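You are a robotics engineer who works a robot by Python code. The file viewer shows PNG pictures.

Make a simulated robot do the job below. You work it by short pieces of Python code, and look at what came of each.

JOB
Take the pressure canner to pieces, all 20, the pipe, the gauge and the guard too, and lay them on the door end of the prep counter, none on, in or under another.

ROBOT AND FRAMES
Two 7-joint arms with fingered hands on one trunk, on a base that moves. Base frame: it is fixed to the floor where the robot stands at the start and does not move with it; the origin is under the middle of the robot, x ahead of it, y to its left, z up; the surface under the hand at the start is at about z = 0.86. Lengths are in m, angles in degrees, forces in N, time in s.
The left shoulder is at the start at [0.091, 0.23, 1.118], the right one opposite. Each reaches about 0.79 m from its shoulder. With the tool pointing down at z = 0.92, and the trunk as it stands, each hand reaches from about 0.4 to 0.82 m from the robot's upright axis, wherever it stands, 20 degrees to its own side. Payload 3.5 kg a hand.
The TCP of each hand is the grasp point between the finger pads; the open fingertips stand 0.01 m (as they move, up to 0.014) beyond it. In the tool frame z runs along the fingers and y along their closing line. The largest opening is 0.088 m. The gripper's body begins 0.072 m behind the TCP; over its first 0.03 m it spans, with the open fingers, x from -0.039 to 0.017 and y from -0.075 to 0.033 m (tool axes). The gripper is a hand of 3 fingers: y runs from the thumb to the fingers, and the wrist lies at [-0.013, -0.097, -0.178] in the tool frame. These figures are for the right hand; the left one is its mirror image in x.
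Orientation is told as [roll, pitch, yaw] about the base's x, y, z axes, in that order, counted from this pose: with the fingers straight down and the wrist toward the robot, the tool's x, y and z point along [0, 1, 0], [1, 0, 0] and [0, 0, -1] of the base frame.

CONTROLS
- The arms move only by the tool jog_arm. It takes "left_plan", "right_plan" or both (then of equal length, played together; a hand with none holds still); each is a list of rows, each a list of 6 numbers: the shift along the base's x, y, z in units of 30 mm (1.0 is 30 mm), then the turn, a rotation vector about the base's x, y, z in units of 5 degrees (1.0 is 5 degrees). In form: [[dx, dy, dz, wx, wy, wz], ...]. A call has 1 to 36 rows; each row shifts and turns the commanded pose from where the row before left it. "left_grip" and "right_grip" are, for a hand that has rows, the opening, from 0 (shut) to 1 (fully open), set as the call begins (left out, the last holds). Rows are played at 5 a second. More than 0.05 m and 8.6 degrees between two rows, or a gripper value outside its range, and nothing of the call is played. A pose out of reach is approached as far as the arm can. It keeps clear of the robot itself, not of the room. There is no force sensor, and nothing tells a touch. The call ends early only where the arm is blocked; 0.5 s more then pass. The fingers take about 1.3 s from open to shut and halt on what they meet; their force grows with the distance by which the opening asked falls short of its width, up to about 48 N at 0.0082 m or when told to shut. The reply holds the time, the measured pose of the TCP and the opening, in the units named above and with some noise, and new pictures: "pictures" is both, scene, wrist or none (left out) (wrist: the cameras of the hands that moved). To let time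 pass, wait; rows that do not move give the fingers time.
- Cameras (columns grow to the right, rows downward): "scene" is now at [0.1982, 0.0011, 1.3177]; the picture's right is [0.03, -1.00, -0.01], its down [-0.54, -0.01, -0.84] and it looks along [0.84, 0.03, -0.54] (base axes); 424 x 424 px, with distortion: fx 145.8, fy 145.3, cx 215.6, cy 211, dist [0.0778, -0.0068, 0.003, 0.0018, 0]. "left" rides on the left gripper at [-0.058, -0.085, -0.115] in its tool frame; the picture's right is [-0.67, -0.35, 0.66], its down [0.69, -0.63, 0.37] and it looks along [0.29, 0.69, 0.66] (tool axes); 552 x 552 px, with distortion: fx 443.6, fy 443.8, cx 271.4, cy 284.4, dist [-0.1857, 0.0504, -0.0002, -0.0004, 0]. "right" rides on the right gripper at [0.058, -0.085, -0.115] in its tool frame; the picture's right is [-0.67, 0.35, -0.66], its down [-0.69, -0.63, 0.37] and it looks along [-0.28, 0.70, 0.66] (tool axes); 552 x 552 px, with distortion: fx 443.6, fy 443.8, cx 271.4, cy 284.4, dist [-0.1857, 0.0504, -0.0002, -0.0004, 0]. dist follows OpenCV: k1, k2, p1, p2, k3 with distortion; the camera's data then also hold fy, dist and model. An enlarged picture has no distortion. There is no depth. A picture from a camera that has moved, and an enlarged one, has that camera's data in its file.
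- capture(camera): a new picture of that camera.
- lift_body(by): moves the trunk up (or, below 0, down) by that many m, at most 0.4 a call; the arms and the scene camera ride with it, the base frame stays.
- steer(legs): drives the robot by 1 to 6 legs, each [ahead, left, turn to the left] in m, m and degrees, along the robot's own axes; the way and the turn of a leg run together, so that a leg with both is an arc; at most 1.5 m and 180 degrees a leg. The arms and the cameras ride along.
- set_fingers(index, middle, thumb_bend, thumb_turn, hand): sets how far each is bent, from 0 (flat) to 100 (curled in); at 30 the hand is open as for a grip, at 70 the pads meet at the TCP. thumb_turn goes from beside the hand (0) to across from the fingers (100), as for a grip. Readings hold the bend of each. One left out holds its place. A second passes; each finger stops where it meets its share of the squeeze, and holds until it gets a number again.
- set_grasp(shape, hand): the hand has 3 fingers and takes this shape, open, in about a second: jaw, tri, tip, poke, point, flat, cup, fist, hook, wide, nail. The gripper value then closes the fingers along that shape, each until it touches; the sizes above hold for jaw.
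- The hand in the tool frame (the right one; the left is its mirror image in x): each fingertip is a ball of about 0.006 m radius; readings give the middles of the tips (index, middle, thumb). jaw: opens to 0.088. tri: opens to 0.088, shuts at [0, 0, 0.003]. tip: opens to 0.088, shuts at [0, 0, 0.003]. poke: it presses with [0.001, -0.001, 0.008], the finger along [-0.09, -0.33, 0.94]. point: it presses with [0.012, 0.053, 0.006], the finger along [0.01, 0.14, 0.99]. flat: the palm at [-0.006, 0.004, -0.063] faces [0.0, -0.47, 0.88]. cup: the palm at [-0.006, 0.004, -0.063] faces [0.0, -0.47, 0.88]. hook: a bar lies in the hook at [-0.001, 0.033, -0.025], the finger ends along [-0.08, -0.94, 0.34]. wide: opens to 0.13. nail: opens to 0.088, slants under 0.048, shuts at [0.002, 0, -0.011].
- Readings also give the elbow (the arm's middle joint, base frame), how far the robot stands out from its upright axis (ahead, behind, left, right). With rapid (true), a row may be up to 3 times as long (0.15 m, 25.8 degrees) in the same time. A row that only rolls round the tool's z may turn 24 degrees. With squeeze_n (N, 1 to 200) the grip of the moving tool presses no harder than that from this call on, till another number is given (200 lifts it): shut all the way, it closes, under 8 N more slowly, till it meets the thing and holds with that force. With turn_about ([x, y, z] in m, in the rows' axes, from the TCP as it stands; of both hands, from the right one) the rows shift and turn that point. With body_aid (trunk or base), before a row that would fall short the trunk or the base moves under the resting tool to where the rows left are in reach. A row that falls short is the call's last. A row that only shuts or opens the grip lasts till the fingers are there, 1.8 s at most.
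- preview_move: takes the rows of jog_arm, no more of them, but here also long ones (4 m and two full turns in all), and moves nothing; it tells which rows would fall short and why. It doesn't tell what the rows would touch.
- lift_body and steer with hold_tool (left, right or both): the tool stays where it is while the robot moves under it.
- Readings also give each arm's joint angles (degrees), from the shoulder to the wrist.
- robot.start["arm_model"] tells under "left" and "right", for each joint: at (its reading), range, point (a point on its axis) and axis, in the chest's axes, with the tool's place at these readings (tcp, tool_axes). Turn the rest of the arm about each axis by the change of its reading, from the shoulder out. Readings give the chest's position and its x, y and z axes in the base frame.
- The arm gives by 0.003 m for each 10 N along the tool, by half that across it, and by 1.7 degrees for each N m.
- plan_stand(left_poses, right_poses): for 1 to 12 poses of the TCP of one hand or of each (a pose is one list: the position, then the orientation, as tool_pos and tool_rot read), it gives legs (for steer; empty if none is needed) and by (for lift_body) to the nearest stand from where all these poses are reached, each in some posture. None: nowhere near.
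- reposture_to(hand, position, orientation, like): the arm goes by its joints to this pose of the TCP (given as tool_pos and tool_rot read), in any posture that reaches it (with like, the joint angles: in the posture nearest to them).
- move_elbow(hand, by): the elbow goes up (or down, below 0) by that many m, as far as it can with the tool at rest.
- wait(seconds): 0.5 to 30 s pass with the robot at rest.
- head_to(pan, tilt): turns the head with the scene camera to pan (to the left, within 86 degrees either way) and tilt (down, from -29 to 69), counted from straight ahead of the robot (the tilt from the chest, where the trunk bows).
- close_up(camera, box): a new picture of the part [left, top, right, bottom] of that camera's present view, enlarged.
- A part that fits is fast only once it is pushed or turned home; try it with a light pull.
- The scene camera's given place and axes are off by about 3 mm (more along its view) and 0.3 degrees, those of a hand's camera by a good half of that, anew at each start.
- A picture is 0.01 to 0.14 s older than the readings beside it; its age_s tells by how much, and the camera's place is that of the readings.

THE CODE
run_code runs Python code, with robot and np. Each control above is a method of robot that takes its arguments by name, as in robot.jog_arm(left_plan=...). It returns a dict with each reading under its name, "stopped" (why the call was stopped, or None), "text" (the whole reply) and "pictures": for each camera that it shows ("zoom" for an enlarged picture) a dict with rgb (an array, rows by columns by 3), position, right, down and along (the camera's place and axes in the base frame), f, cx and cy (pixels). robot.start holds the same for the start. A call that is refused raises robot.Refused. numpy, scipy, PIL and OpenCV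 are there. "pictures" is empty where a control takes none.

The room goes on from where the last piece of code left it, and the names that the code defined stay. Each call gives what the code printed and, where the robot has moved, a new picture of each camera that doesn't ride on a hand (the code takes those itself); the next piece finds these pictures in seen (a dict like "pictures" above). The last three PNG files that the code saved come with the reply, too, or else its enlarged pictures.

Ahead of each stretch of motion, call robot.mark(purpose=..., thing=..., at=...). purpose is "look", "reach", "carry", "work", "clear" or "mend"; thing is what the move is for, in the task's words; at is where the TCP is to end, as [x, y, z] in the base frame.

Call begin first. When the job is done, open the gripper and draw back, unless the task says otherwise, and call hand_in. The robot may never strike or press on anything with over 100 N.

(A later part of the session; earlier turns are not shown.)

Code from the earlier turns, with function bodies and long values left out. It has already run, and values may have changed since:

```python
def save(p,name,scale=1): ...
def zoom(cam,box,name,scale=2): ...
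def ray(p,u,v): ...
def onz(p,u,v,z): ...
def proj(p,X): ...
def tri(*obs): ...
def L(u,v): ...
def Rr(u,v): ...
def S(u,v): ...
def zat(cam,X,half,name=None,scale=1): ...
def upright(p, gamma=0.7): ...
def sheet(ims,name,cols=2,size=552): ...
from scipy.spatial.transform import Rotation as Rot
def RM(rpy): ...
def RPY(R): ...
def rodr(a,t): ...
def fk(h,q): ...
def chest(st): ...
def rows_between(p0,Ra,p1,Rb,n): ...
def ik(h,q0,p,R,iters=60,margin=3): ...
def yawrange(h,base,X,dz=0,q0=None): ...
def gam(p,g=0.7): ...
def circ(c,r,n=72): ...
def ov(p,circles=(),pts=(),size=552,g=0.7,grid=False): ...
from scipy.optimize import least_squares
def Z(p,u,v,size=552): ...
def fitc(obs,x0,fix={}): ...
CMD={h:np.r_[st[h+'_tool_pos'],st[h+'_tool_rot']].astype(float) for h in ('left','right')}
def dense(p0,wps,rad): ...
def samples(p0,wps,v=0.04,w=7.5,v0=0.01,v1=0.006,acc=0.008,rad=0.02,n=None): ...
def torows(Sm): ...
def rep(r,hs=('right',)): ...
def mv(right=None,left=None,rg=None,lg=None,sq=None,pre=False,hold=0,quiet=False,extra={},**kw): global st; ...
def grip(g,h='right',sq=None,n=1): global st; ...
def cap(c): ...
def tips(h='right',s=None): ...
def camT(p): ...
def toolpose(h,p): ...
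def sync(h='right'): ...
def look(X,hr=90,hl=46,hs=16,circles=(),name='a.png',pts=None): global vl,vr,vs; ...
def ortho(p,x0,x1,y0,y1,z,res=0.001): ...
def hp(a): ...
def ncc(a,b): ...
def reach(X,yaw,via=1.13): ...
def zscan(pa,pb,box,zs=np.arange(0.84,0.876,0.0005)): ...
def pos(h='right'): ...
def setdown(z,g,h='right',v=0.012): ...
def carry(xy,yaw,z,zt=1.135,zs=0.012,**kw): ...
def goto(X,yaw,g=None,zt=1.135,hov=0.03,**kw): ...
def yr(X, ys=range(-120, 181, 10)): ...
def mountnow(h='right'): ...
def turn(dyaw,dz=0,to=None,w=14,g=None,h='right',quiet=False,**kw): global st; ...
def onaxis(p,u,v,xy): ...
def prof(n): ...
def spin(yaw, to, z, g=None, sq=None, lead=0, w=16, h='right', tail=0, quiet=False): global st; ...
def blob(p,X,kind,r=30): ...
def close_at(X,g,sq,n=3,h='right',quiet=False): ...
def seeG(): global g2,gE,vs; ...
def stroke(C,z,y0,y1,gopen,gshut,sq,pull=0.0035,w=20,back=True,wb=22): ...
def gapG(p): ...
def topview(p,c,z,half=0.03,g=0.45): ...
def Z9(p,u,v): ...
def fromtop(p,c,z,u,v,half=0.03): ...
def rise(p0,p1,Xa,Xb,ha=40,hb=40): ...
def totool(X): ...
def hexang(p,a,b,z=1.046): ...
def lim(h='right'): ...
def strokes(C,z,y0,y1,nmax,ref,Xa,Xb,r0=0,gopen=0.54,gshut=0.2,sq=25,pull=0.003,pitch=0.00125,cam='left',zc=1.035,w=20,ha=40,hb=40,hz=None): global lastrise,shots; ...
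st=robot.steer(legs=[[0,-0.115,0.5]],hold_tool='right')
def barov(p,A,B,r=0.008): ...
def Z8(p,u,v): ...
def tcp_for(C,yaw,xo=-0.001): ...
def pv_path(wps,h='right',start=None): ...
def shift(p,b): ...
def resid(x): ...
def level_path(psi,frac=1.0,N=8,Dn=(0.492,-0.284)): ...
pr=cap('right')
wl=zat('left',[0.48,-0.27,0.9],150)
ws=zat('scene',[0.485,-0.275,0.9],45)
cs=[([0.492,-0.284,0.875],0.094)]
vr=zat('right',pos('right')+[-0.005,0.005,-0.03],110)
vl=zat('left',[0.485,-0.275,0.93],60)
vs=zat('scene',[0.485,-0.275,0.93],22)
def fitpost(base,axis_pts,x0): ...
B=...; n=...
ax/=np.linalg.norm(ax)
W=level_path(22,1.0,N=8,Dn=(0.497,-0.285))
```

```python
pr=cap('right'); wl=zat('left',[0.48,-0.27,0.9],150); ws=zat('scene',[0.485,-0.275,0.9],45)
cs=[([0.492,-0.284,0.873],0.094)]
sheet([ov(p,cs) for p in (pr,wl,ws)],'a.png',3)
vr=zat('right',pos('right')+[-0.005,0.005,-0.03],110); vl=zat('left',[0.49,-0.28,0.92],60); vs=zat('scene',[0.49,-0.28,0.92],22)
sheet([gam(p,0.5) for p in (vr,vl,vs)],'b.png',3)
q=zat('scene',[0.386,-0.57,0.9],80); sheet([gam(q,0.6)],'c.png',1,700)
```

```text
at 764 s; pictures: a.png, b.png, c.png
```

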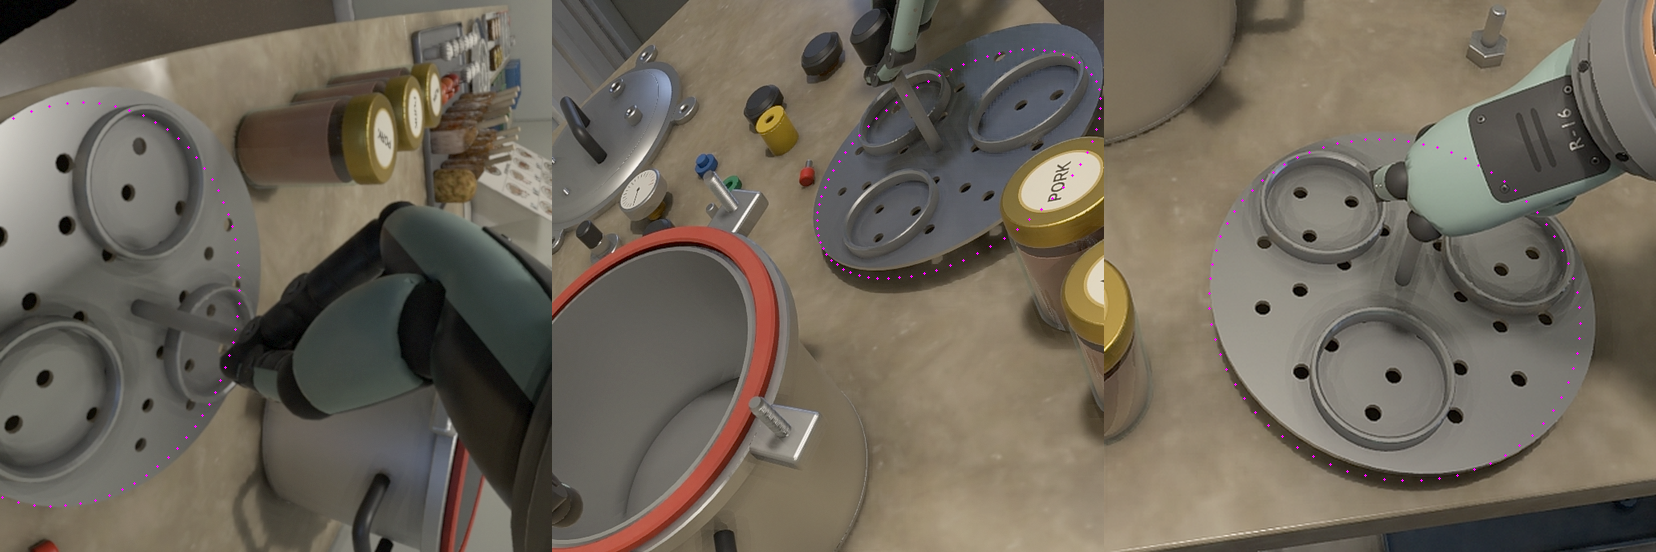

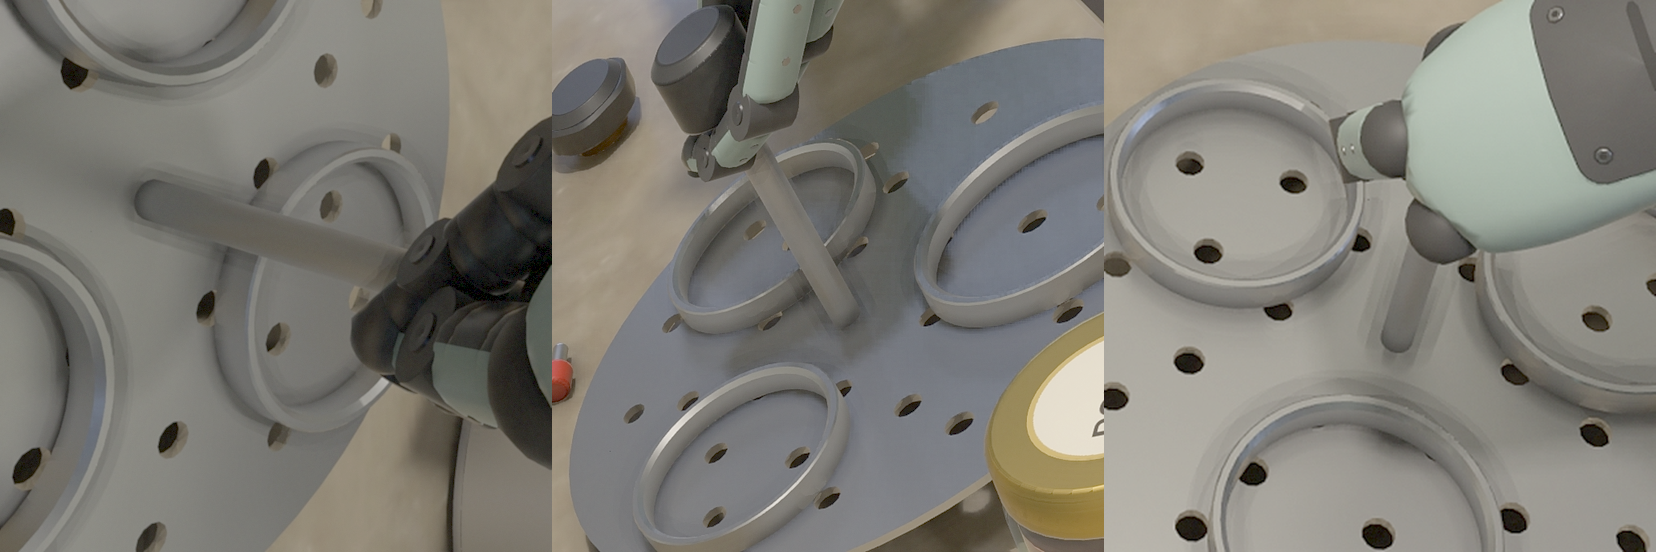

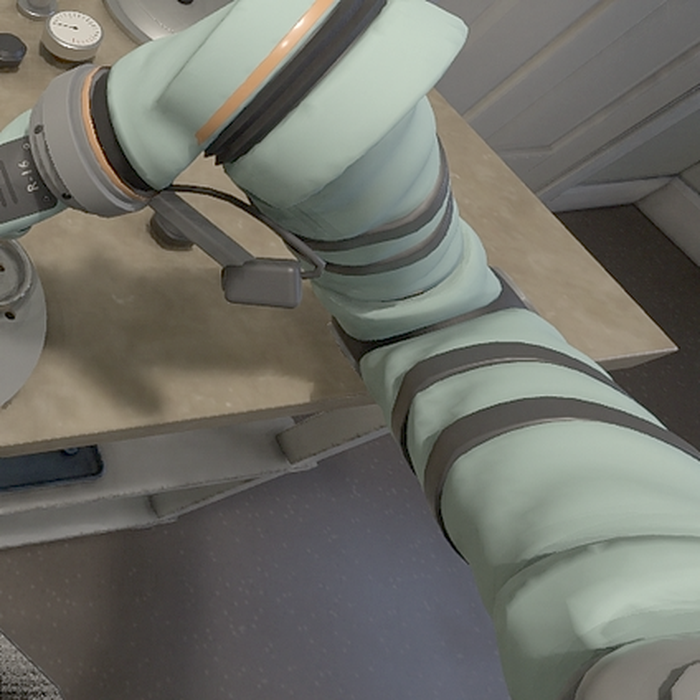

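```python
B,n=fitpost([Z(vr,155,200),Z(vl,843,311),Z(vs,1397,338)],[Z(vr,270,233),Z(vr,380,268),Z(vl,805,240),Z(vl,765,170),Z(vl,694,42),Z(vs,1413,270)],[0.49,-0.28,0.88,0.0,0.0])
print(tri(Z(vr,155,200),Z(vl,843,311)))
Rh=RM(st['right_tool_rot'])
print(Rh.T@(B+n*0.087-pos('right')), Rh.T@n, tips('right'))
q=zat('left',[0.52,-0.2,0.865],40); sheet([gam(q,0.4)],'a.png',1,700); vf=q
```

```text
B [ 0.4894 -0.2826  0.8903] n [ 0.064 -0.021  0.998] tilt 3.9 res 0.0015 low [ 0.5784 -0.3124  0.8839] knob [ 0.495  -0.2845  0.9771]
(array([ 0.4892, -0.2836,  0.8908]), [0.001, 0.001])
[-0.009   0.0077 -0.0184] [-0.5143 -0.177  -0.8391] [[ 0.4934 -0.2992  0.9561]
 [ 0.5048 -0.2942  0.962 ]
 [ 0.4982 -0.2964  0.9579]]
at 764 s; pictures: a.png
```

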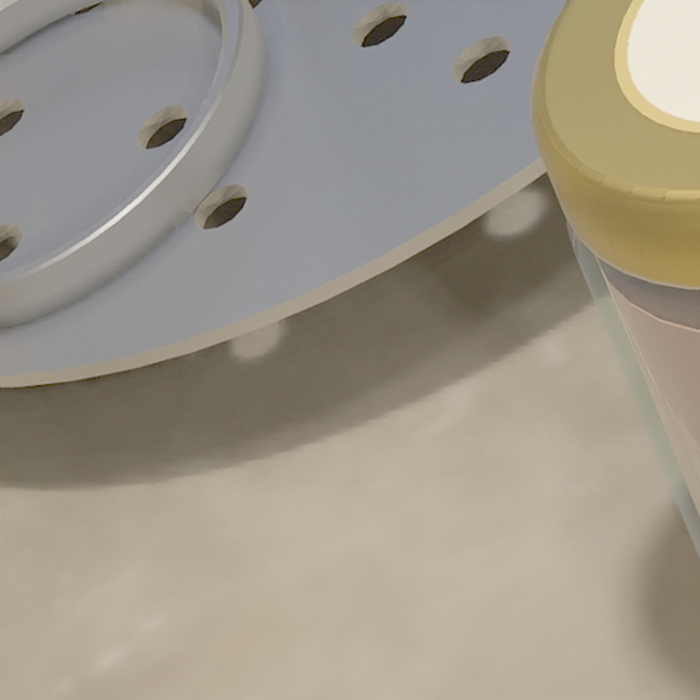

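```python
AM=robot.start['arm_model']
def fk(q,h='right',S=None):
    S=S or st; m=AM[h]; R_=np.eye(3); t_=np.zeros(3); pts=[]
    for i in range(7):
        a=np.array(m['axis'][i]); p_=np.array(m['point'][i]); pts.append(R_@p_+t_)
        Ri=Rot.from_rotvec(a/np.linalg.norm(a)*np.radians(q[i]-m['at'][i])).as_matrix()
        t_=R_@(p_-Ri@p_)+t_; R_=R_@Ri
    Cx=np.array(S['chest axes']).T; Cp=np.array(S['chest position'])
    return Cx@(R_@np.array(m['tcp'])+t_)+Cp, Cx@R_@np.array(m['tool_axes']).T, np.array([Cx@p_+Cp for p_ in pts])
q0=np.array(st['right_joint angles']); p_,R_,J_=fk(q0)
print(p_.round(4),pos('right'),np.round(RPY(R_),1),J_.round(3))
def ik_el(pose,ez,q0,h='right',off=np.zeros(3)):
    def res(q):
        p_,R_,J_=fk(q,h)
        return np.r_[(p_+off-pose[:3])*1000,Rot.from_matrix(R_@RM(pose[3:]).T).as_rotvec(degrees=True)*3,(J_[3][2]-ez)*300]
    s=least_squares(res,q0); return s.x,np.abs(s.fun).max()
off=pos('right')-p_
cur=np.r_[pos('right'),st['right_tool_rot']]
for nm,pose in (('now',cur),('low',cur+[0.004,0,-0.016,0,0,0]),('low2',cur+[0.006,0,-0.016,4,0,6])):
    q=q0.copy(); print(nm)
    for ez in (0.936,0.98,1.02,1.06,1.10,1.15,1.2,1.25):
        q,e=ik_el(pose,ez,q,off=off); print('  ',ez,q.round(0),round(e,2))
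```

```text
[ 0.4937 -0.2939  0.9616] [ 0.4965 -0.2951  0.958 ] [-28.1   8.7  94.6] [[ 0.185 -0.333  1.093]
 [ 0.197 -0.399  1.097]
 [ 0.247 -0.454  1.045]
 [ 0.386 -0.572  0.937]
 [ 0.419 -0.509  1.001]
 [ 0.427 -0.371  1.137]
 [ 0.446 -0.342  1.094]]
now
   0.936 [  49.   42.  -14.  144.  116. -125.   16.] 0.0
   0.98 [  53.   53.  -21.  144.  110. -108.   10.] 0.0
   1.02 [ 57.  61. -27. 145. 106. -96.   6.] 0.0
   1.06 [ 63.  68. -35. 145. 103. -85.   4.] 0.0
   1.1 [ 71.  74. -45. 145. 100. -74.   2.] 0.0
   1.15 [ 85.  80. -62. 146.  96. -62.   0.] 0.0
   1.2 [105.  83. -85. 146.  92. -50.  -1.] 0.0
   1.25 [ 127.   82. -111.  146.   86.  -37.   -0.] 0.0
low
   0.936 [  47.   44.  -17.  144.  109. -118.   10.] 0.0
   0.98 [  51.   54.  -24.  144.  105. -103.    6.] 0.0
   1.02 [ 56.  62. -31. 144. 101. -91.   4.] 0.0
   1.06 [ 62.  69. -39. 145.  98. -81.   2.] 0.0
   1.1 [ 71.  75. -50. 145.  95. -71.   1.] 0.0
   1.15 [ 86.  80. -68. 146.  91. -59.   0.] 0.0
   1.2 [106.  82. -91. 146.  86. -47.   1.] 0.0
   1.25 [ 127.   79. -115.  146.   78.  -35.    3.] 0.0
low2
   0.936 [  48.   43.  -16.  139.  117. -120.    6.] 0.0
   0.98 [  52.   54.  -23.  139.  113. -104.   -0.] 0.0
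   1.02 [ 57.  62. -30. 140. 110. -92.  -4.] 0.0
   1.06 [ 63.  68. -39. 140. 107. -81.  -7.] 0.0
   1.1 [ 72.  74. -49. 141. 106. -71. -10.] 0.0
   1.15 [ 87.  80. -67. 141. 103. -58. -13.] 0.0
   1.2 [106.  82. -90. 141. 101. -46. -16.] 0.0
   1.25 [ 127.   79. -115.  141.   98.  -33.  -20.] 0.0
at 764 s; pictures: none, as the robot has not moved
```

```python
def yawed(psi,dx,dz):
    Rz=Rot.from_rotvec([0,0,np.radians(psi)]).as_matrix(); Kc=B+n*0.07
    return np.r_[Kc+Rz@(cur[:3]-Kc)+[dx,-0.002,dz],RPY(Rz@RM(cur[3:]))]
for psi,dx,dz in ((0,0.006,0),(8,0.004,0),(15,0.004,0),(15,0.004,-0.016),(20,0.004,-0.016)):
    pose=yawed(psi,dx,dz); q=q0.copy(); print(psi,dx,dz,pose.round(3))
    for ez in (0.95,1.06,1.15):
        q,e=ik_el(pose,ez,q,off=off); print('  ',ez,q.round(0),round(e,2))
```

```text
0 0.006 0 [  0.502  -0.297   0.958 -27.9     8.7    94.6  ]
   0.95 [  50.   46.  -16.  143.  113. -118.   12.] 0.0
   1.06 [ 63.  68. -35. 144. 103. -84.   2.] 0.0
   1.15 [ 85.  80. -62. 145.  97. -62.  -2.] 0.0
8 0.004 0 [  0.502  -0.297   0.958 -27.9     8.7   102.6  ]
   0.95 [  49.   46.  -15.  141.  117. -116.    1.] 0.0
   1.06 [ 61.  69. -34. 142. 108. -81. -10.] 0.0
   1.15 [ 84.  82. -62. 143. 104. -58. -17.] 0.0
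15 0.004 0 [  0.503  -0.296   0.958 -27.9     8.7   109.6  ]
   0.95 [  49.   46.  -14.  138.  121. -115.   -7.] 0.0
   1.06 [ 61.  69. -34. 139. 114. -80. -21.] 0.0
   1.15 [ 84.  82. -63. 140. 111. -57. -30.] 0.0
15 0.004 -0.016 [  0.503  -0.296   0.942 -27.9     8.7   109.6  ]
   0.95 [  47.   49.  -17.  139.  117. -109.  -12.] 0.0
   1.06 [ 60.  70. -37. 140. 110. -76. -23.] 0.0
   1.15 [ 85.  82. -67. 141. 107. -53. -30.] 0.0
20 0.004 -0.016 [  0.504  -0.296   0.942 -27.9     8.7   114.6  ]
   0.95 [  47.   49.  -16.  137.  120. -109.  -17.] 0.0
   1.06 [ 60.  70. -37. 138. 114. -76. -31.] 0.0
   1.15 [ 85.  82. -68. 139. 113. -54. -40.] 0.0
at 764 s; pictures: none, as the robot has not moved
```

```python
robot.mark(purpose='mend',thing='rack',at=[0.503,-0.296,0.942])
p1=yawed(15,0.004,0.0)
mv([p1],w=4.0,v=0.02,v0=0.005,v1=0.005); print(st['right_elbow'],st['right_joint angles'])
st=robot.move_elbow(hand='right',by=0.16); print(st['stopped'],st['right_elbow'],st['right_joint angles'],st['right_tool_pos'],st['right_tool_rot'])
vr=zat('right',pos('right')+[-0.005,0.005,-0.03],110); vl=zat('left',[0.49,-0.28,0.92],60); vs=zat('scene',[0.49,-0.28,0.92],22)
sheet([gam(p,0.5) for p in (vr,vl,vs)],'b.png',3)
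```

```text
t=765.3 right [0.5037, -0.2975, 0.9584] [-27.8, 8.5, 109.5] err_mm [ 0.5 -1.4  0.4] [ 0.1 -0.2 -0.1] open 0.0 stop None
[0.3819, -0.5707, 0.9267] [47.3, 40.6, -10.7, 138.3, 124.3, -123.9, -2.8]
None [0.3622, -0.6576, 1.08] [65.9, 73.7, -40.0, 139.5, 112.7, -73.2, -23.3] [0.5035, -0.2979, 0.9583] [-27.8, 8.6, 109.4]
at 767 s; pictures: scene, b.png
```

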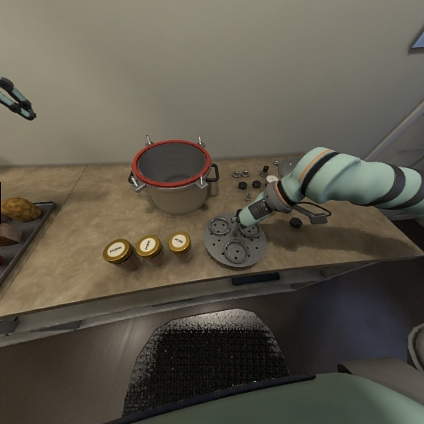

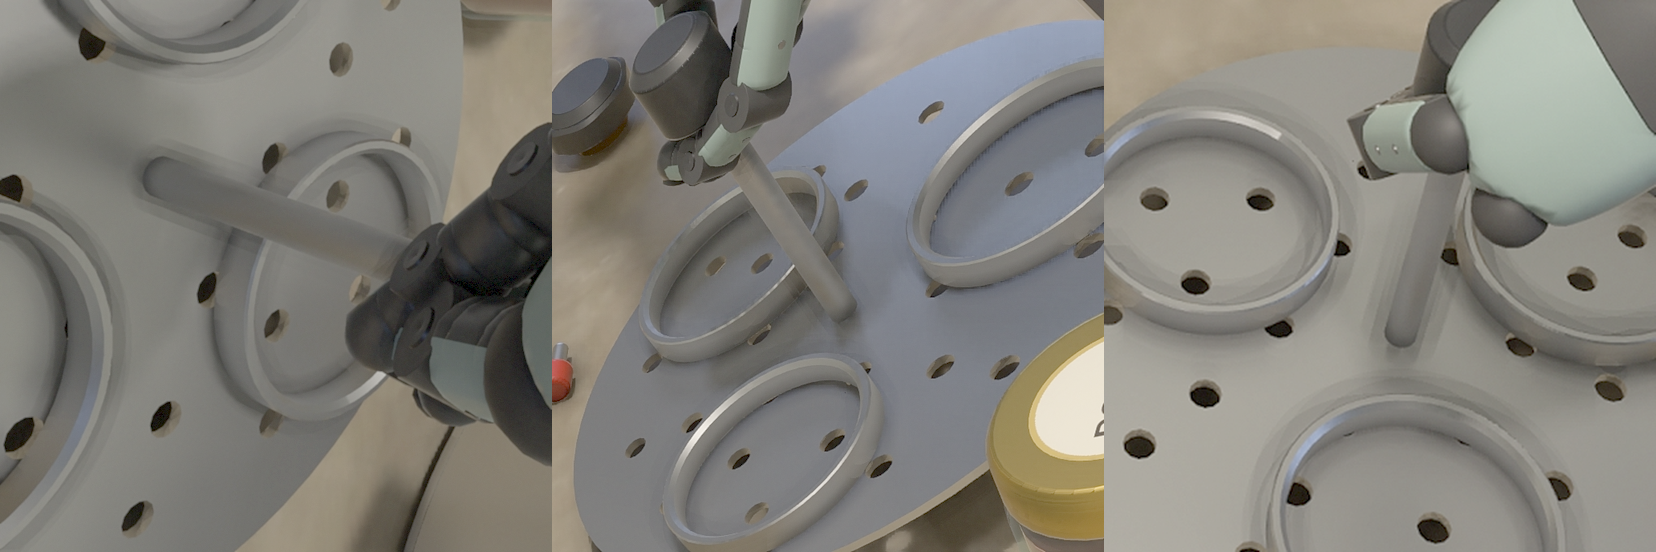

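```python
B,n=fitpost([Z(vr,163,178),Z(vl,841,307),Z(vs,1400,333)],[Z(vr,280,218),Z(vr,385,254),Z(vl,800,240),Z(vl,750,168),Z(vl,672,48),Z(vs,1420,255),Z(vs,1440,185)],[0.49,-0.28,0.88,0.0,0.0])
sync(); c=CMD['right'].copy(); c[2]-=(B[2]-0.8745); c[0]-=0.003
mv([c],v=0.006,v0=0.004,v1=0.003,acc=0.002); print(st['right_elbow'])
vr=zat('right',pos('right')+[-0.005,0.005,-0.03],110); vl=zat('left',[0.49,-0.28,0.92],60); vs=zat('scene',[0.49,-0.28,0.92],22)
sheet([gam(p,0.5) for p in (vr,vl,vs)],'b.png',3)
```

```text
B [ 0.4902 -0.2839  0.8907] n [ 0.105 -0.045  0.993] tilt 6.6 res 0.0008 low [ 0.5759 -0.3209  0.8799] knob [ 0.4993 -0.2879  0.9771]
t=768.0 right [0.5001, -0.2985, 0.943] [-28.0, 8.7, 109.4] err_mm [-0.4 -0.6  0.9] [-0.1  0.  -0.2] open 0.0 stop None
[0.3616, -0.6604, 1.0742]
at 768 s; pictures: scene, b.png
```

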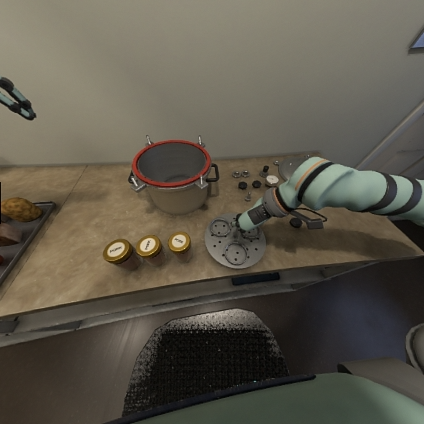

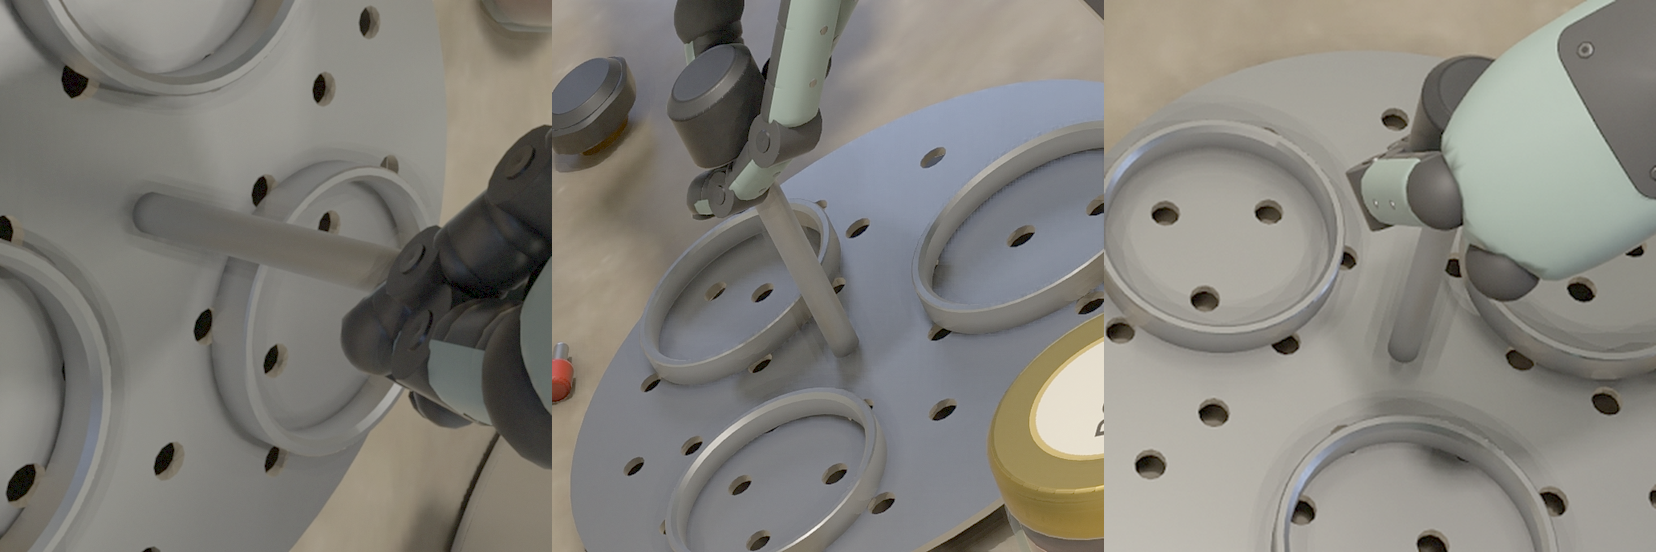

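```python
B,n=fitpost([Z(vr,154,213),Z(vl,843,342),Z(vs,1404,349)],[Z(vr,270,240),Z(vr,380,265),Z(vl,808,272),Z(vl,772,205),Z(vl,709,80),Z(vs,1420,285),Z(vs,1433,235)],[0.49,-0.28,0.88,0.0,0.0])
if B[2]<0.881 and n[2]>0.995:
    robot.mark(purpose='clear',thing='rack',at=[0.48,-0.3,1.03])
    grip(0.15,n=3,sq=6)
    vl=zat('left',[0.49,-0.28,0.92],60); v1=vl
    grip(0.6,n=3)
    vr=zat('right',pos('right')+[-0.005,0.005,-0.03],150); vl=zat('left',[0.49,-0.28,0.92],60); vs=zat('scene',[0.49,-0.28,0.92],40)
    sheet([gam(p,0.5) for p in (v1,vr,vl,vs)],'b.png',2); print(st['right_fingertips'])
```

```text
B [ 0.4929 -0.2878  0.8751] n [0.038 0.012 0.999] tilt 2.3 res 0.0009 low [ 0.5826 -0.2597  0.8713] knob [ 0.4963 -0.2868  0.962 ]
t=769.9 right [0.5003, -0.2983, 0.9425] [-27.7, 8.6, 109.5] err_mm [-0.2 -0.4  0.4] [ 0.2 -0.1 -0.1] open 0.0195 stop None
t=772.0 right [0.4997, -0.2967, 0.9435] [-28.0, 9.1, 109.4] err_mm [-0.8  1.2  1.4] [-0.1  0.4 -0.2] open 0.0556 stop None
[[0.0045, 0.0301, 0.0036], [-0.0088, 0.0388, 0.004], [0.0002, -0.033, 0.0029]]
at 772 s; pictures: scene, b.png
```

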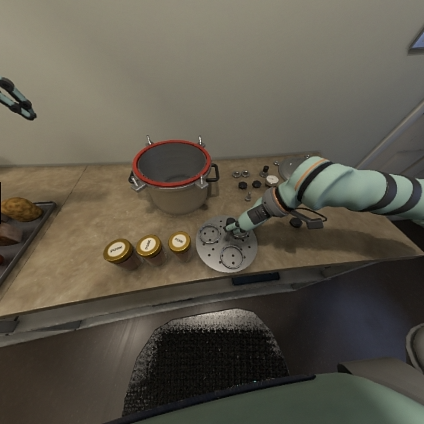

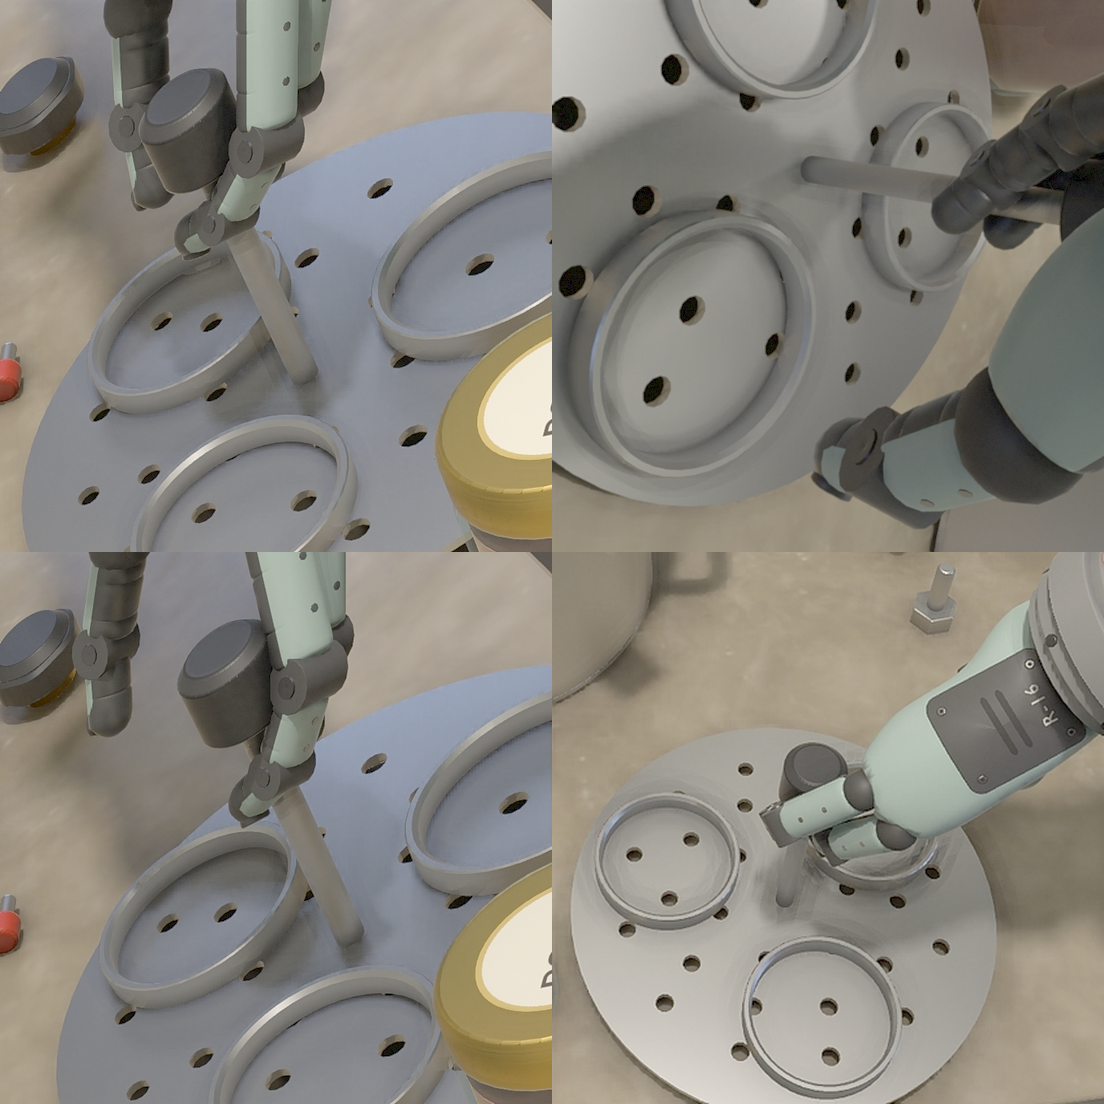

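```python
B,n=fitpost([Z(vr,815,170),Z(vl,349,933),Z(vs,785,900)],[Z(vr,900,182),Z(vr,1045,207),Z(vl,320,875),Z(vl,285,805),Z(vl,220,652),Z(vs,817,763)],[0.49,-0.28,0.88,0.0,0.0])
Rh=RM(st['right_tool_rot']); P0=pos('right')
for s_ in (0.05,0.06,0.07,0.08,0.087,0.097,0.107): print(s_,(Rh.T@(B+n*s_-P0)).round(4))
print(Rh.round(2), st['right_bend'], st['right_fingertips'], st['right_elbow'], st['right_joint angles'])
vr=zat('right',B+n*0.07,70); vl=zat('left',B+n*0.075,30); vs=zat('scene',B+n*0.07,14)
sheet([gam(p,0.45) for p in (vr,vl,vs)],'a.png',3)
ws=zat('scene',[0.48,-0.22,0.88],50); wl=zat('left',[0.48,-0.2,0.88],130); sheet([ws,wl,cap('right')],'b.png',3)
```

```text
B [ 0.4868 -0.2585  0.8737] n [ 0.018 -0.019  1.   ] tilt 1.5 res 0.001 low [ 0.5503 -0.3278  0.8713] knob [ 0.4884 -0.2602  0.9607]
0.05 [0.0053 0.0417 0.0123]
0.06 [0.0006 0.0399 0.0036]
0.07 [-0.0041  0.0381 -0.005 ]
0.08 [-0.0088  0.0362 -0.0136]
0.087 [-0.0121  0.035  -0.0197]
0.097 [-0.0168  0.0331 -0.0283]
0.107 [-0.0215  0.0313 -0.0369]
[[-0.81 -0.33  0.49]
 [-0.36  0.93  0.02]
 [-0.46 -0.16 -0.87]] [48.0, 40.0, 46.0, 99.0] [[0.0045, 0.0301, 0.0036], [-0.0088, 0.0388, 0.004], [0.0002, -0.033, 0.0029]] [0.3593, -0.6549, 1.0735] [63.7, 73.2, -40.9, 140.5, 109.2, -72.5, -23.2]
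at 772 s; pictures: a.png, b.png
```

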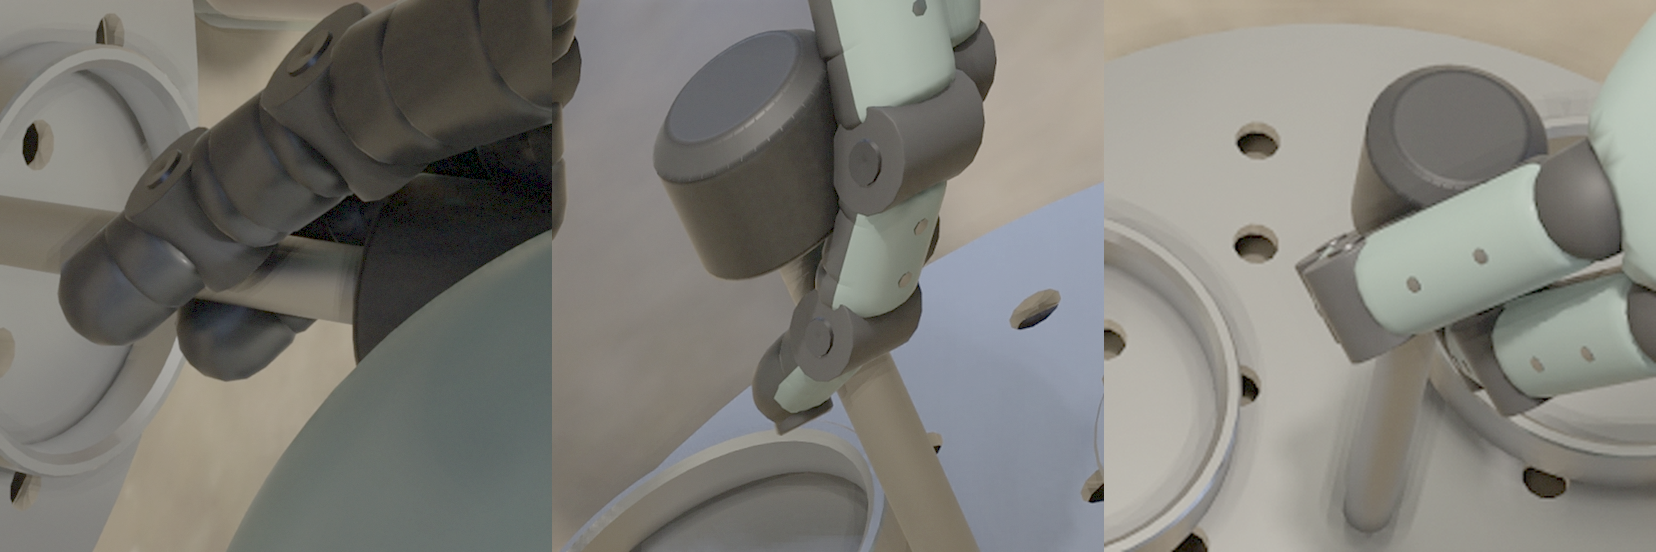

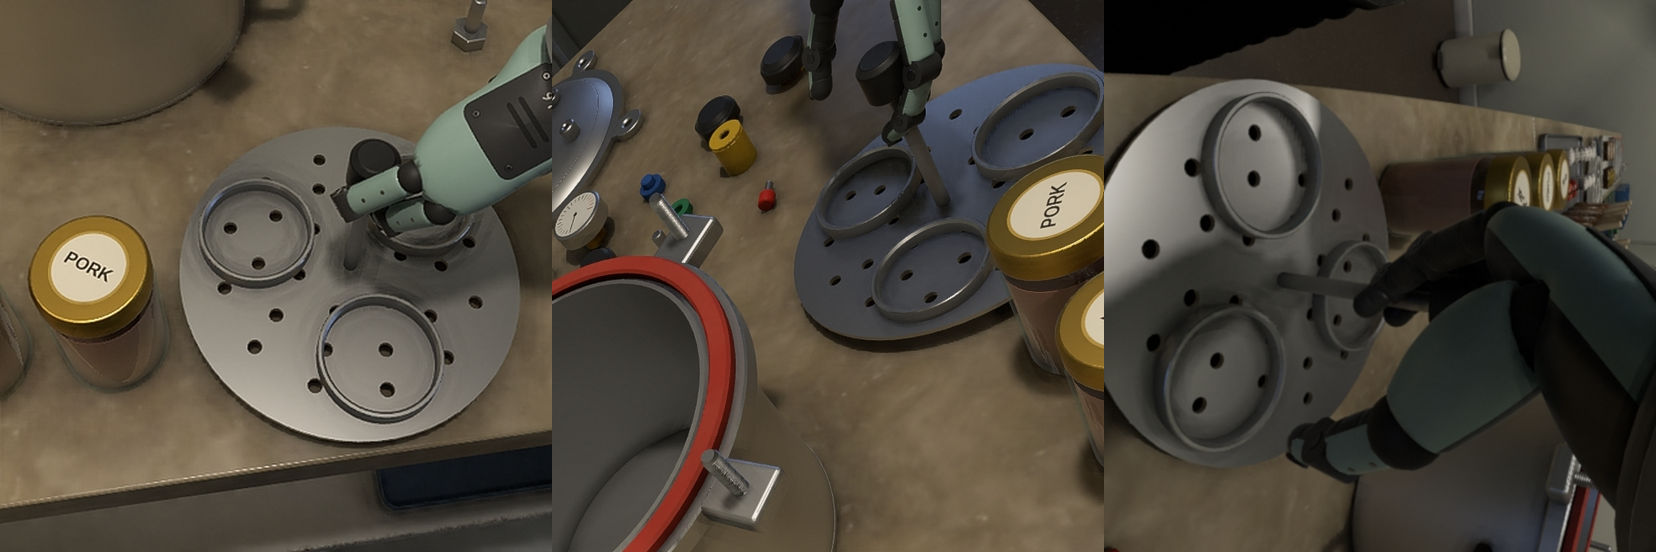

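```python
robot.mark(purpose='clear',thing='rack',at=[0.47,-0.305,1.02])
st=robot.set_fingers(index=56,middle=24,hand='right'); print(st['stopped'],st['right_bend'],st['right_fingertips'])
vr=zat('right',B+n*0.05,130); vl=zat('left',B+n*0.05,55); vs=zat('scene',B+n*0.05,24)
sheet([ov(p,pts=[B,B+n*0.107],g=0.5) for p in (vr,vl,vs)],'a.png',3)
```

```text
None [50.0, 28.0, 46.0, 99.0] [[0.0053, 0.0281, 0.0048], [-0.01, 0.0517, 0.0022], [0.0002, -0.033, 0.0029]]
at 774 s; pictures: scene, a.png
```

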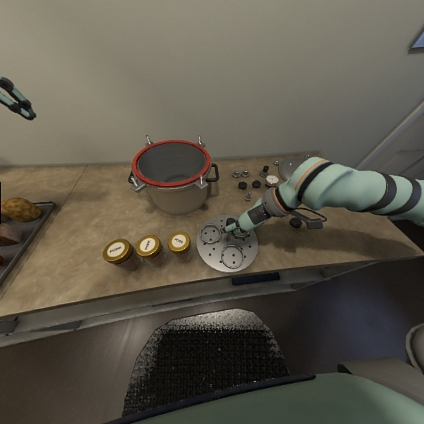

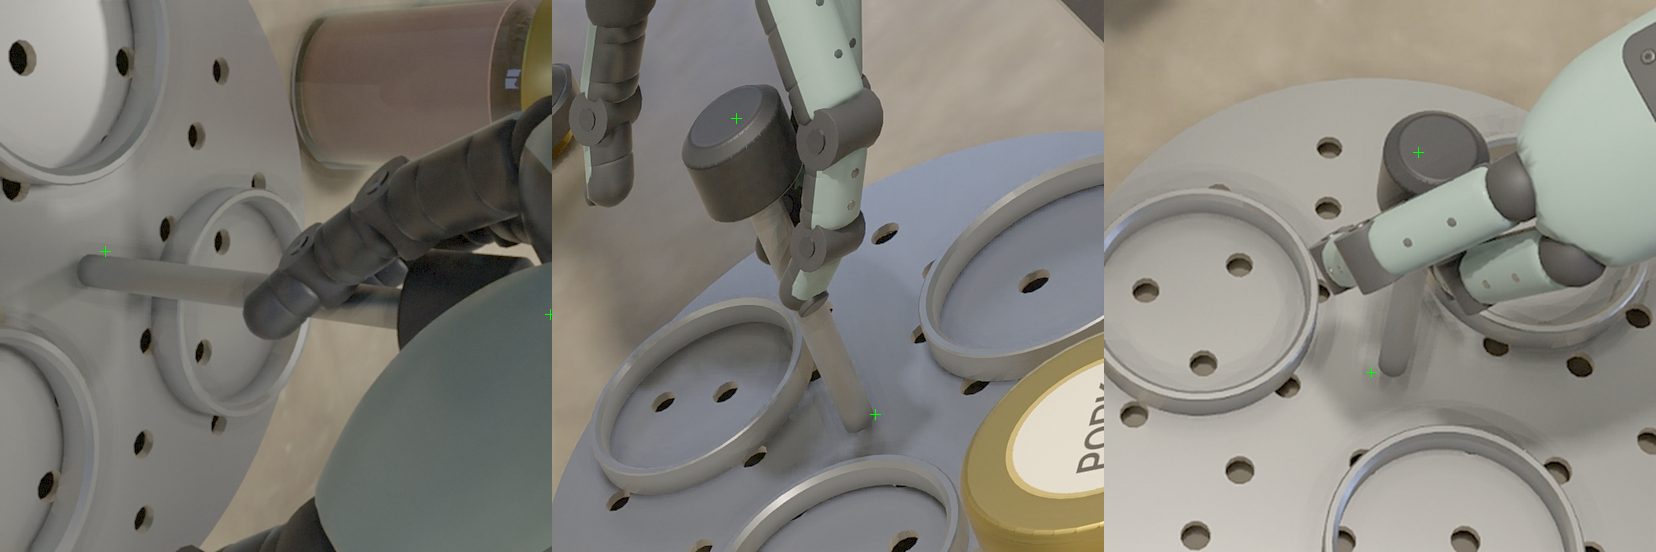

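```python
G=np.array([0.7215,-0.1285]); rg_=0.1095
def gpose(a,z,C=None,h='right'):
    C=G if C is None else np.array(C); u=np.array([np.cos(np.radians(a)),np.sin(np.radians(a))])
    return np.r_[C-rg_*u,z,0,0,a] if h=='right' else np.r_[C+rg_*u,z,0,0,a-180]
sync(); c=CMD['right'].copy()
Wr0=[np.r_[c[:3]+[-0.018,-0.004,0.012],-20,6,109],np.r_[c[:3]+[-0.022,-0.005,0.06],-8,2,105],np.r_[0.50,-0.29,1.08,0,0,98]]
for a in (84,88,95):
    print(a,pv_path(Wr0+[gpose(a,1.08),gpose(a,1.009),gpose(a,1.07)])[:160])
    print(a,pv_path([gpose(a,1.08,h='left'),gpose(a,1.009,h='left'),gpose(a,1.07,h='left')],h='left')[:260])
ql=np.array(st['left_joint angles']); pl_,Rl_,Jl_=fk(ql,'left'); offl=pos('left')-pl_; print(offl)
for h,q in (('left',ql),('right',np.array([90,60,-50,90,110,-100,30.]))):
  for z in (1.009,1.07):
    for ez in (1.12,1.17,1.22,1.27):
        q,e=ik_el(gpose(88,z,h=h),ez,q,h); print(h,z,ez,q.round(0),round(e,1))
print(AM['left']['range'])
```

```text
84 every row is in reach
right fingertips at the last pose, as now bent (base frame): [[0.708, -0.207, 1.066], [0.724, -0.185, 1.068], [0.707, -0.268, 1.067]]
84 every row is in reach
left fingertips at the last pose, as now bent (base frame): [[0.722, -0.068, 1.07], [0.735, -0.071, 1.069], [0.737, 0.03, 1.071]]
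88 every row is in reach
right fingertips at the last pose, as now bent (base frame): [[0.714, -0.208, 1.066], [0.728, -0.184, 1.068], [0.716, -0.269, 1.067]]
88 every row is in reach
left fingertips at the last pose, as now bent (base frame): [[0.717, -0.068, 1.07], [0.731, -0.07, 1.069], [0.726, 0.031, 1.071]]
95 every row is in reach
right fingertips at the last pose, as now bent (base frame): [[0.723, -0.208, 1.066], [0.735, -0.183, 1.068], [0.734, -0.269, 1.067]]
95 every row is in reach
left fingertips at the last pose, as now bent (base frame): [[0.71, -0.069, 1.07], [0.724, -0.069, 1.069], [0.706, 0.03, 1.071]]
[ 0.0037 -0.0008 -0.0024]
left 1.009 1.12 [  90.   56.  -55.   69.  147. -100.  -25.] 0.0
left 1.009 1.17 [103.  60. -80.  69. 159. -87. -37.] 0.0
left 1.009 1.22 [ 117.   59. -108.   69.  176.  -78.  -51.] 0.0
left 1.009 1.27 [ 132.   51. -140.   68.  205.  -74.  -70.] 0.0
left 1.07 1.12 [  91.   50.  -38.   63.  146. -119.  -10.] 0.0
left 1.07 1.17 [ 102.   57.  -65.   64.  157. -102.  -24.] 0.0
left 1.07 1.22 [116.  60. -93.  64. 172. -91. -38.] 0.0
left 1.07 1.27 [ 131.   55. -125.   63.  194.  -84.  -54.] 0.0
right 1.009 1.12 [ 96.  40. -56.  63. 139. -95. -20.] 0.0
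right 1.009 1.17 [107.  44. -80.  63. 154. -82. -31.] 0.0
right 1.009 1.22 [ 119.   43. -106.   63.  175.  -72.  -46.] 0.0
right 1.009 1.27 [ 134.   33. -141.   62.  214.  -70.  -68.] 0.0
right 1.07 1.12 [  96.   33.  -36.   57.  135. -115.   -7.] 0.0
right 1.07 1.17 [106.  41. -64.  57. 150. -98. -19.] 0.0
right 1.07 1.22 [118.  44. -91.  57. 169. -85. -33.] 0.0
right 1.07 1.27 [ 132.   39. -124.   57.  198.  -79.  -51.] 0.0
[[-66.0, 170.0], [-23.0, 147.0], [-147.0, 147.0], [2.0, 144.0], [-164.0, 164.0], [-164.0, 164.0], [-172.0, 172.0]]
at 774 s; pictures: scene
```

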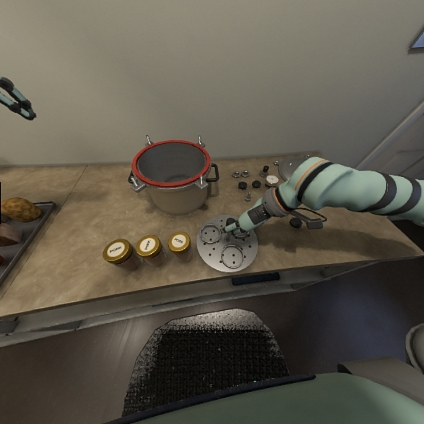

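```python
mv(Wr0[:2],v=0.016,w=5,v0=0.004,v1=0.012,acc=0.004,rad=0.01); print(st['right_elbow'],st['right_joint angles'],st['right_bend'])
vl=zat('left',B+n*0.05,90); vs=zat('scene',B+n*0.03,45); pr=cap('right')
sheet([ov(p,[([B[0],B[1],0.8735],0.094)],g=0.6) for p in (pr,vl,vs)],'a.png',3)
```

```text
t=775.3 right [0.4784, -0.302, 1.0022] [-8.1, 2.1, 104.8] err_mm [-0.2  1.7  0.3] [-0.1  0.1 -0.2] open 0.0464 stop None
[0.3724, -0.6493, 1.1205] [77.2, 75.4, -43.0, 131.3, 139.6, -81.0, -14.0] [50.0, 24.0, 45.0, 99.0]
at 775 s; pictures: scene, a.png
```

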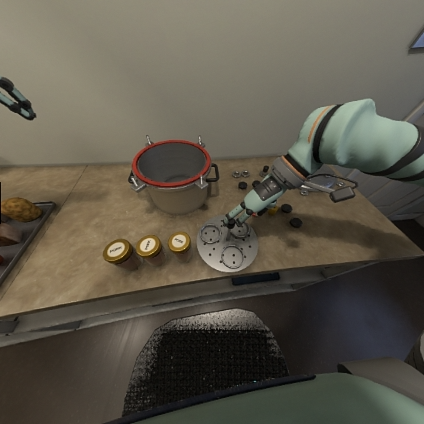

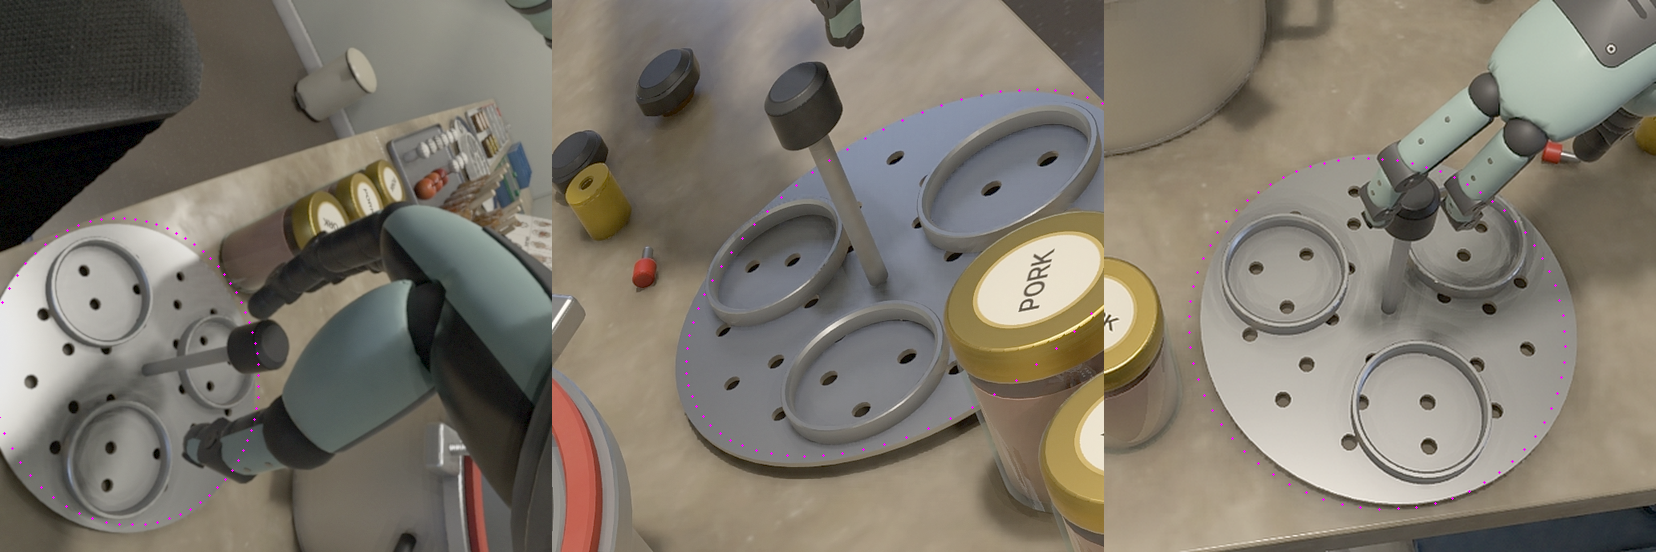

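```python
A0=88
gr=gpose(A0,1.04); gl=gpose(A0,1.04,h='left')
robot.mark(purpose='reach',thing='gasket',at=[float(gr[0]),float(gr[1]),1.01])
sync(); sync('left')
mv(right=[[0.485,-0.30,1.085,0,0,100],gpose(A0,1.085),gr],left=[np.r_[gl[:2],1.12,0,0,gl[5]+3],gl],rad=[(0.07,0.08),(0.07,0.04)],v0=0.012)
print(st['right_elbow'],st['right_joint angles'],st['left_elbow'],st['left_joint angles'])
st=robot.set_grasp(shape='nail',hand='right'); st=robot.set_grasp(shape='nail',hand='left')
print(st['right_fingertips'],st['left_fingertips'],st['right_opening'],st['left_opening'])
pr=cap('right'); pl=cap('left'); vs=zat('scene',[G[0],G[1],1.03],50)
cs=[([G[0],G[1],1.019],0.1045),([G[0],G[1],1.019],0.1145)]
sheet([ov(p,cs,g=0.6) for p in (pr,pl,vs)],'a.png',3)
```

```text
t=778.2 right [0.7182, -0.2364, 1.039] [0.1, 0.0, 88.2] err_mm [ 0.5  1.5 -1. ] [0.1 0.  0.2] open 0.0464 stop None
t=778.2 left [0.7247, -0.0182, 1.0392] [-0.1, 0.3, -92.2] err_mm [-0.6  0.9 -0.8] [-0.1  0.3 -0.2] open 0.0875 stop None
[0.4925, -0.4851, 1.1368] [98.9, 39.8, -55.1, 61.8, 141.8, -98.7, -16.3] [0.5042, 0.199, 1.1092] [87.5, 51.6, -40.2, 67.7, 144.5, -113.4, -13.4]
[[0.0011, 0.0498, 0.0024], [-0.0079, -0.0023, -0.0388], [-0.0002, -0.0501, 0.0016]] [[-0.0015, 0.0495, 0.0026], [0.0077, -0.0036, -0.034], [-0.0003, -0.0501, 0.0009]] 0.077 0.088
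at 783 s; pictures: scene, a.png
```

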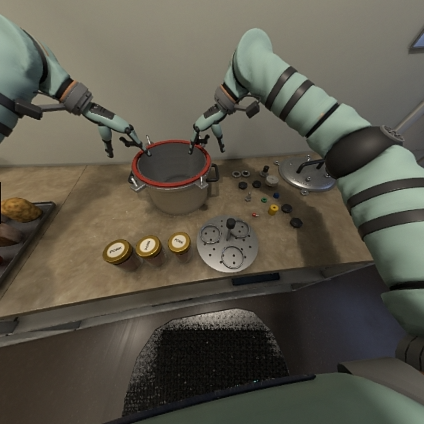

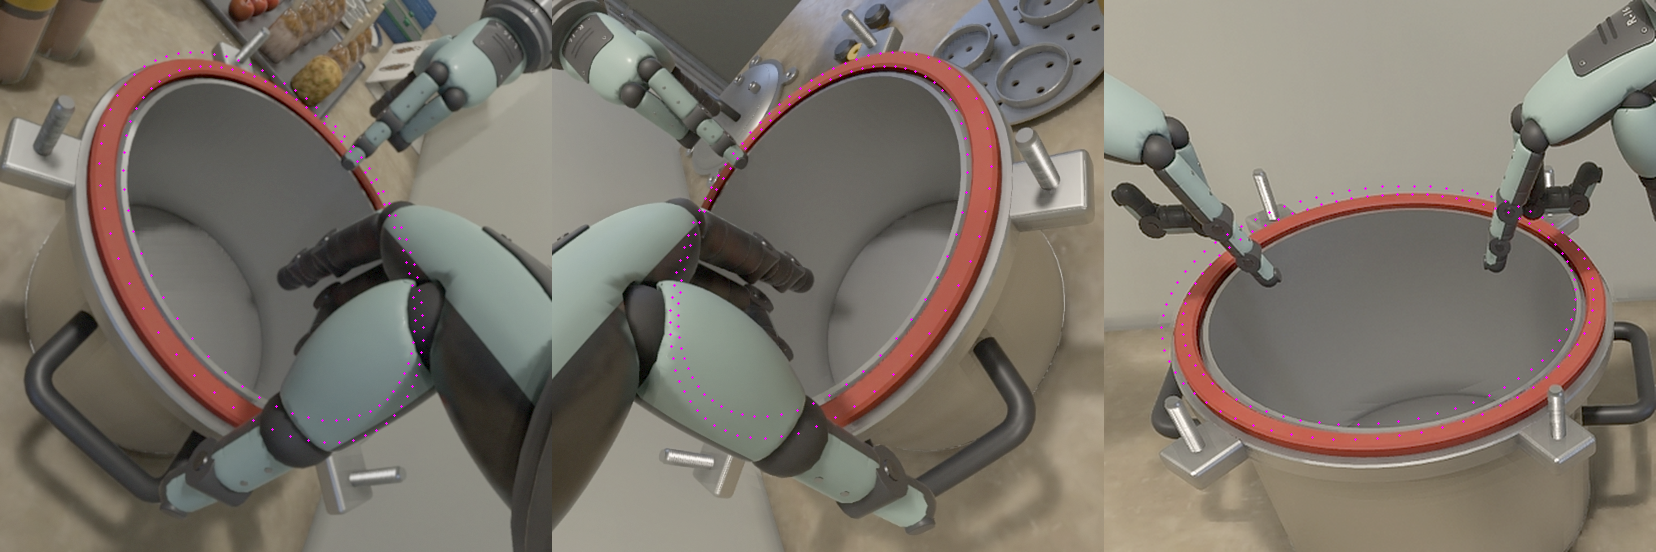

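```python
def onring(a,r,z): return np.r_[G+r*np.array([np.cos(np.radians(a)),np.sin(np.radians(a))]),z]
ims=[]; ZZ={}
for cam,angs in (('right',(250,200,100)),('left',(106,156,256))):
    for a in angs:
        q=zat(cam,onring(a,0.1095,1.017),46); ZZ[cam,a]=q
        pts=[onring(a,r,z) for r,z in ((0.1045,1.019),(0.1145,1.019),(0.099,1.014),(0.12,1.014))]
        ims.append(ov(q,pts=pts,g=0.6))
sheet(ims[:3],'a.png',3); sheet(ims[3:],'b.png',3)
```

```text
at 791 s; pictures: a.png, b.png
```

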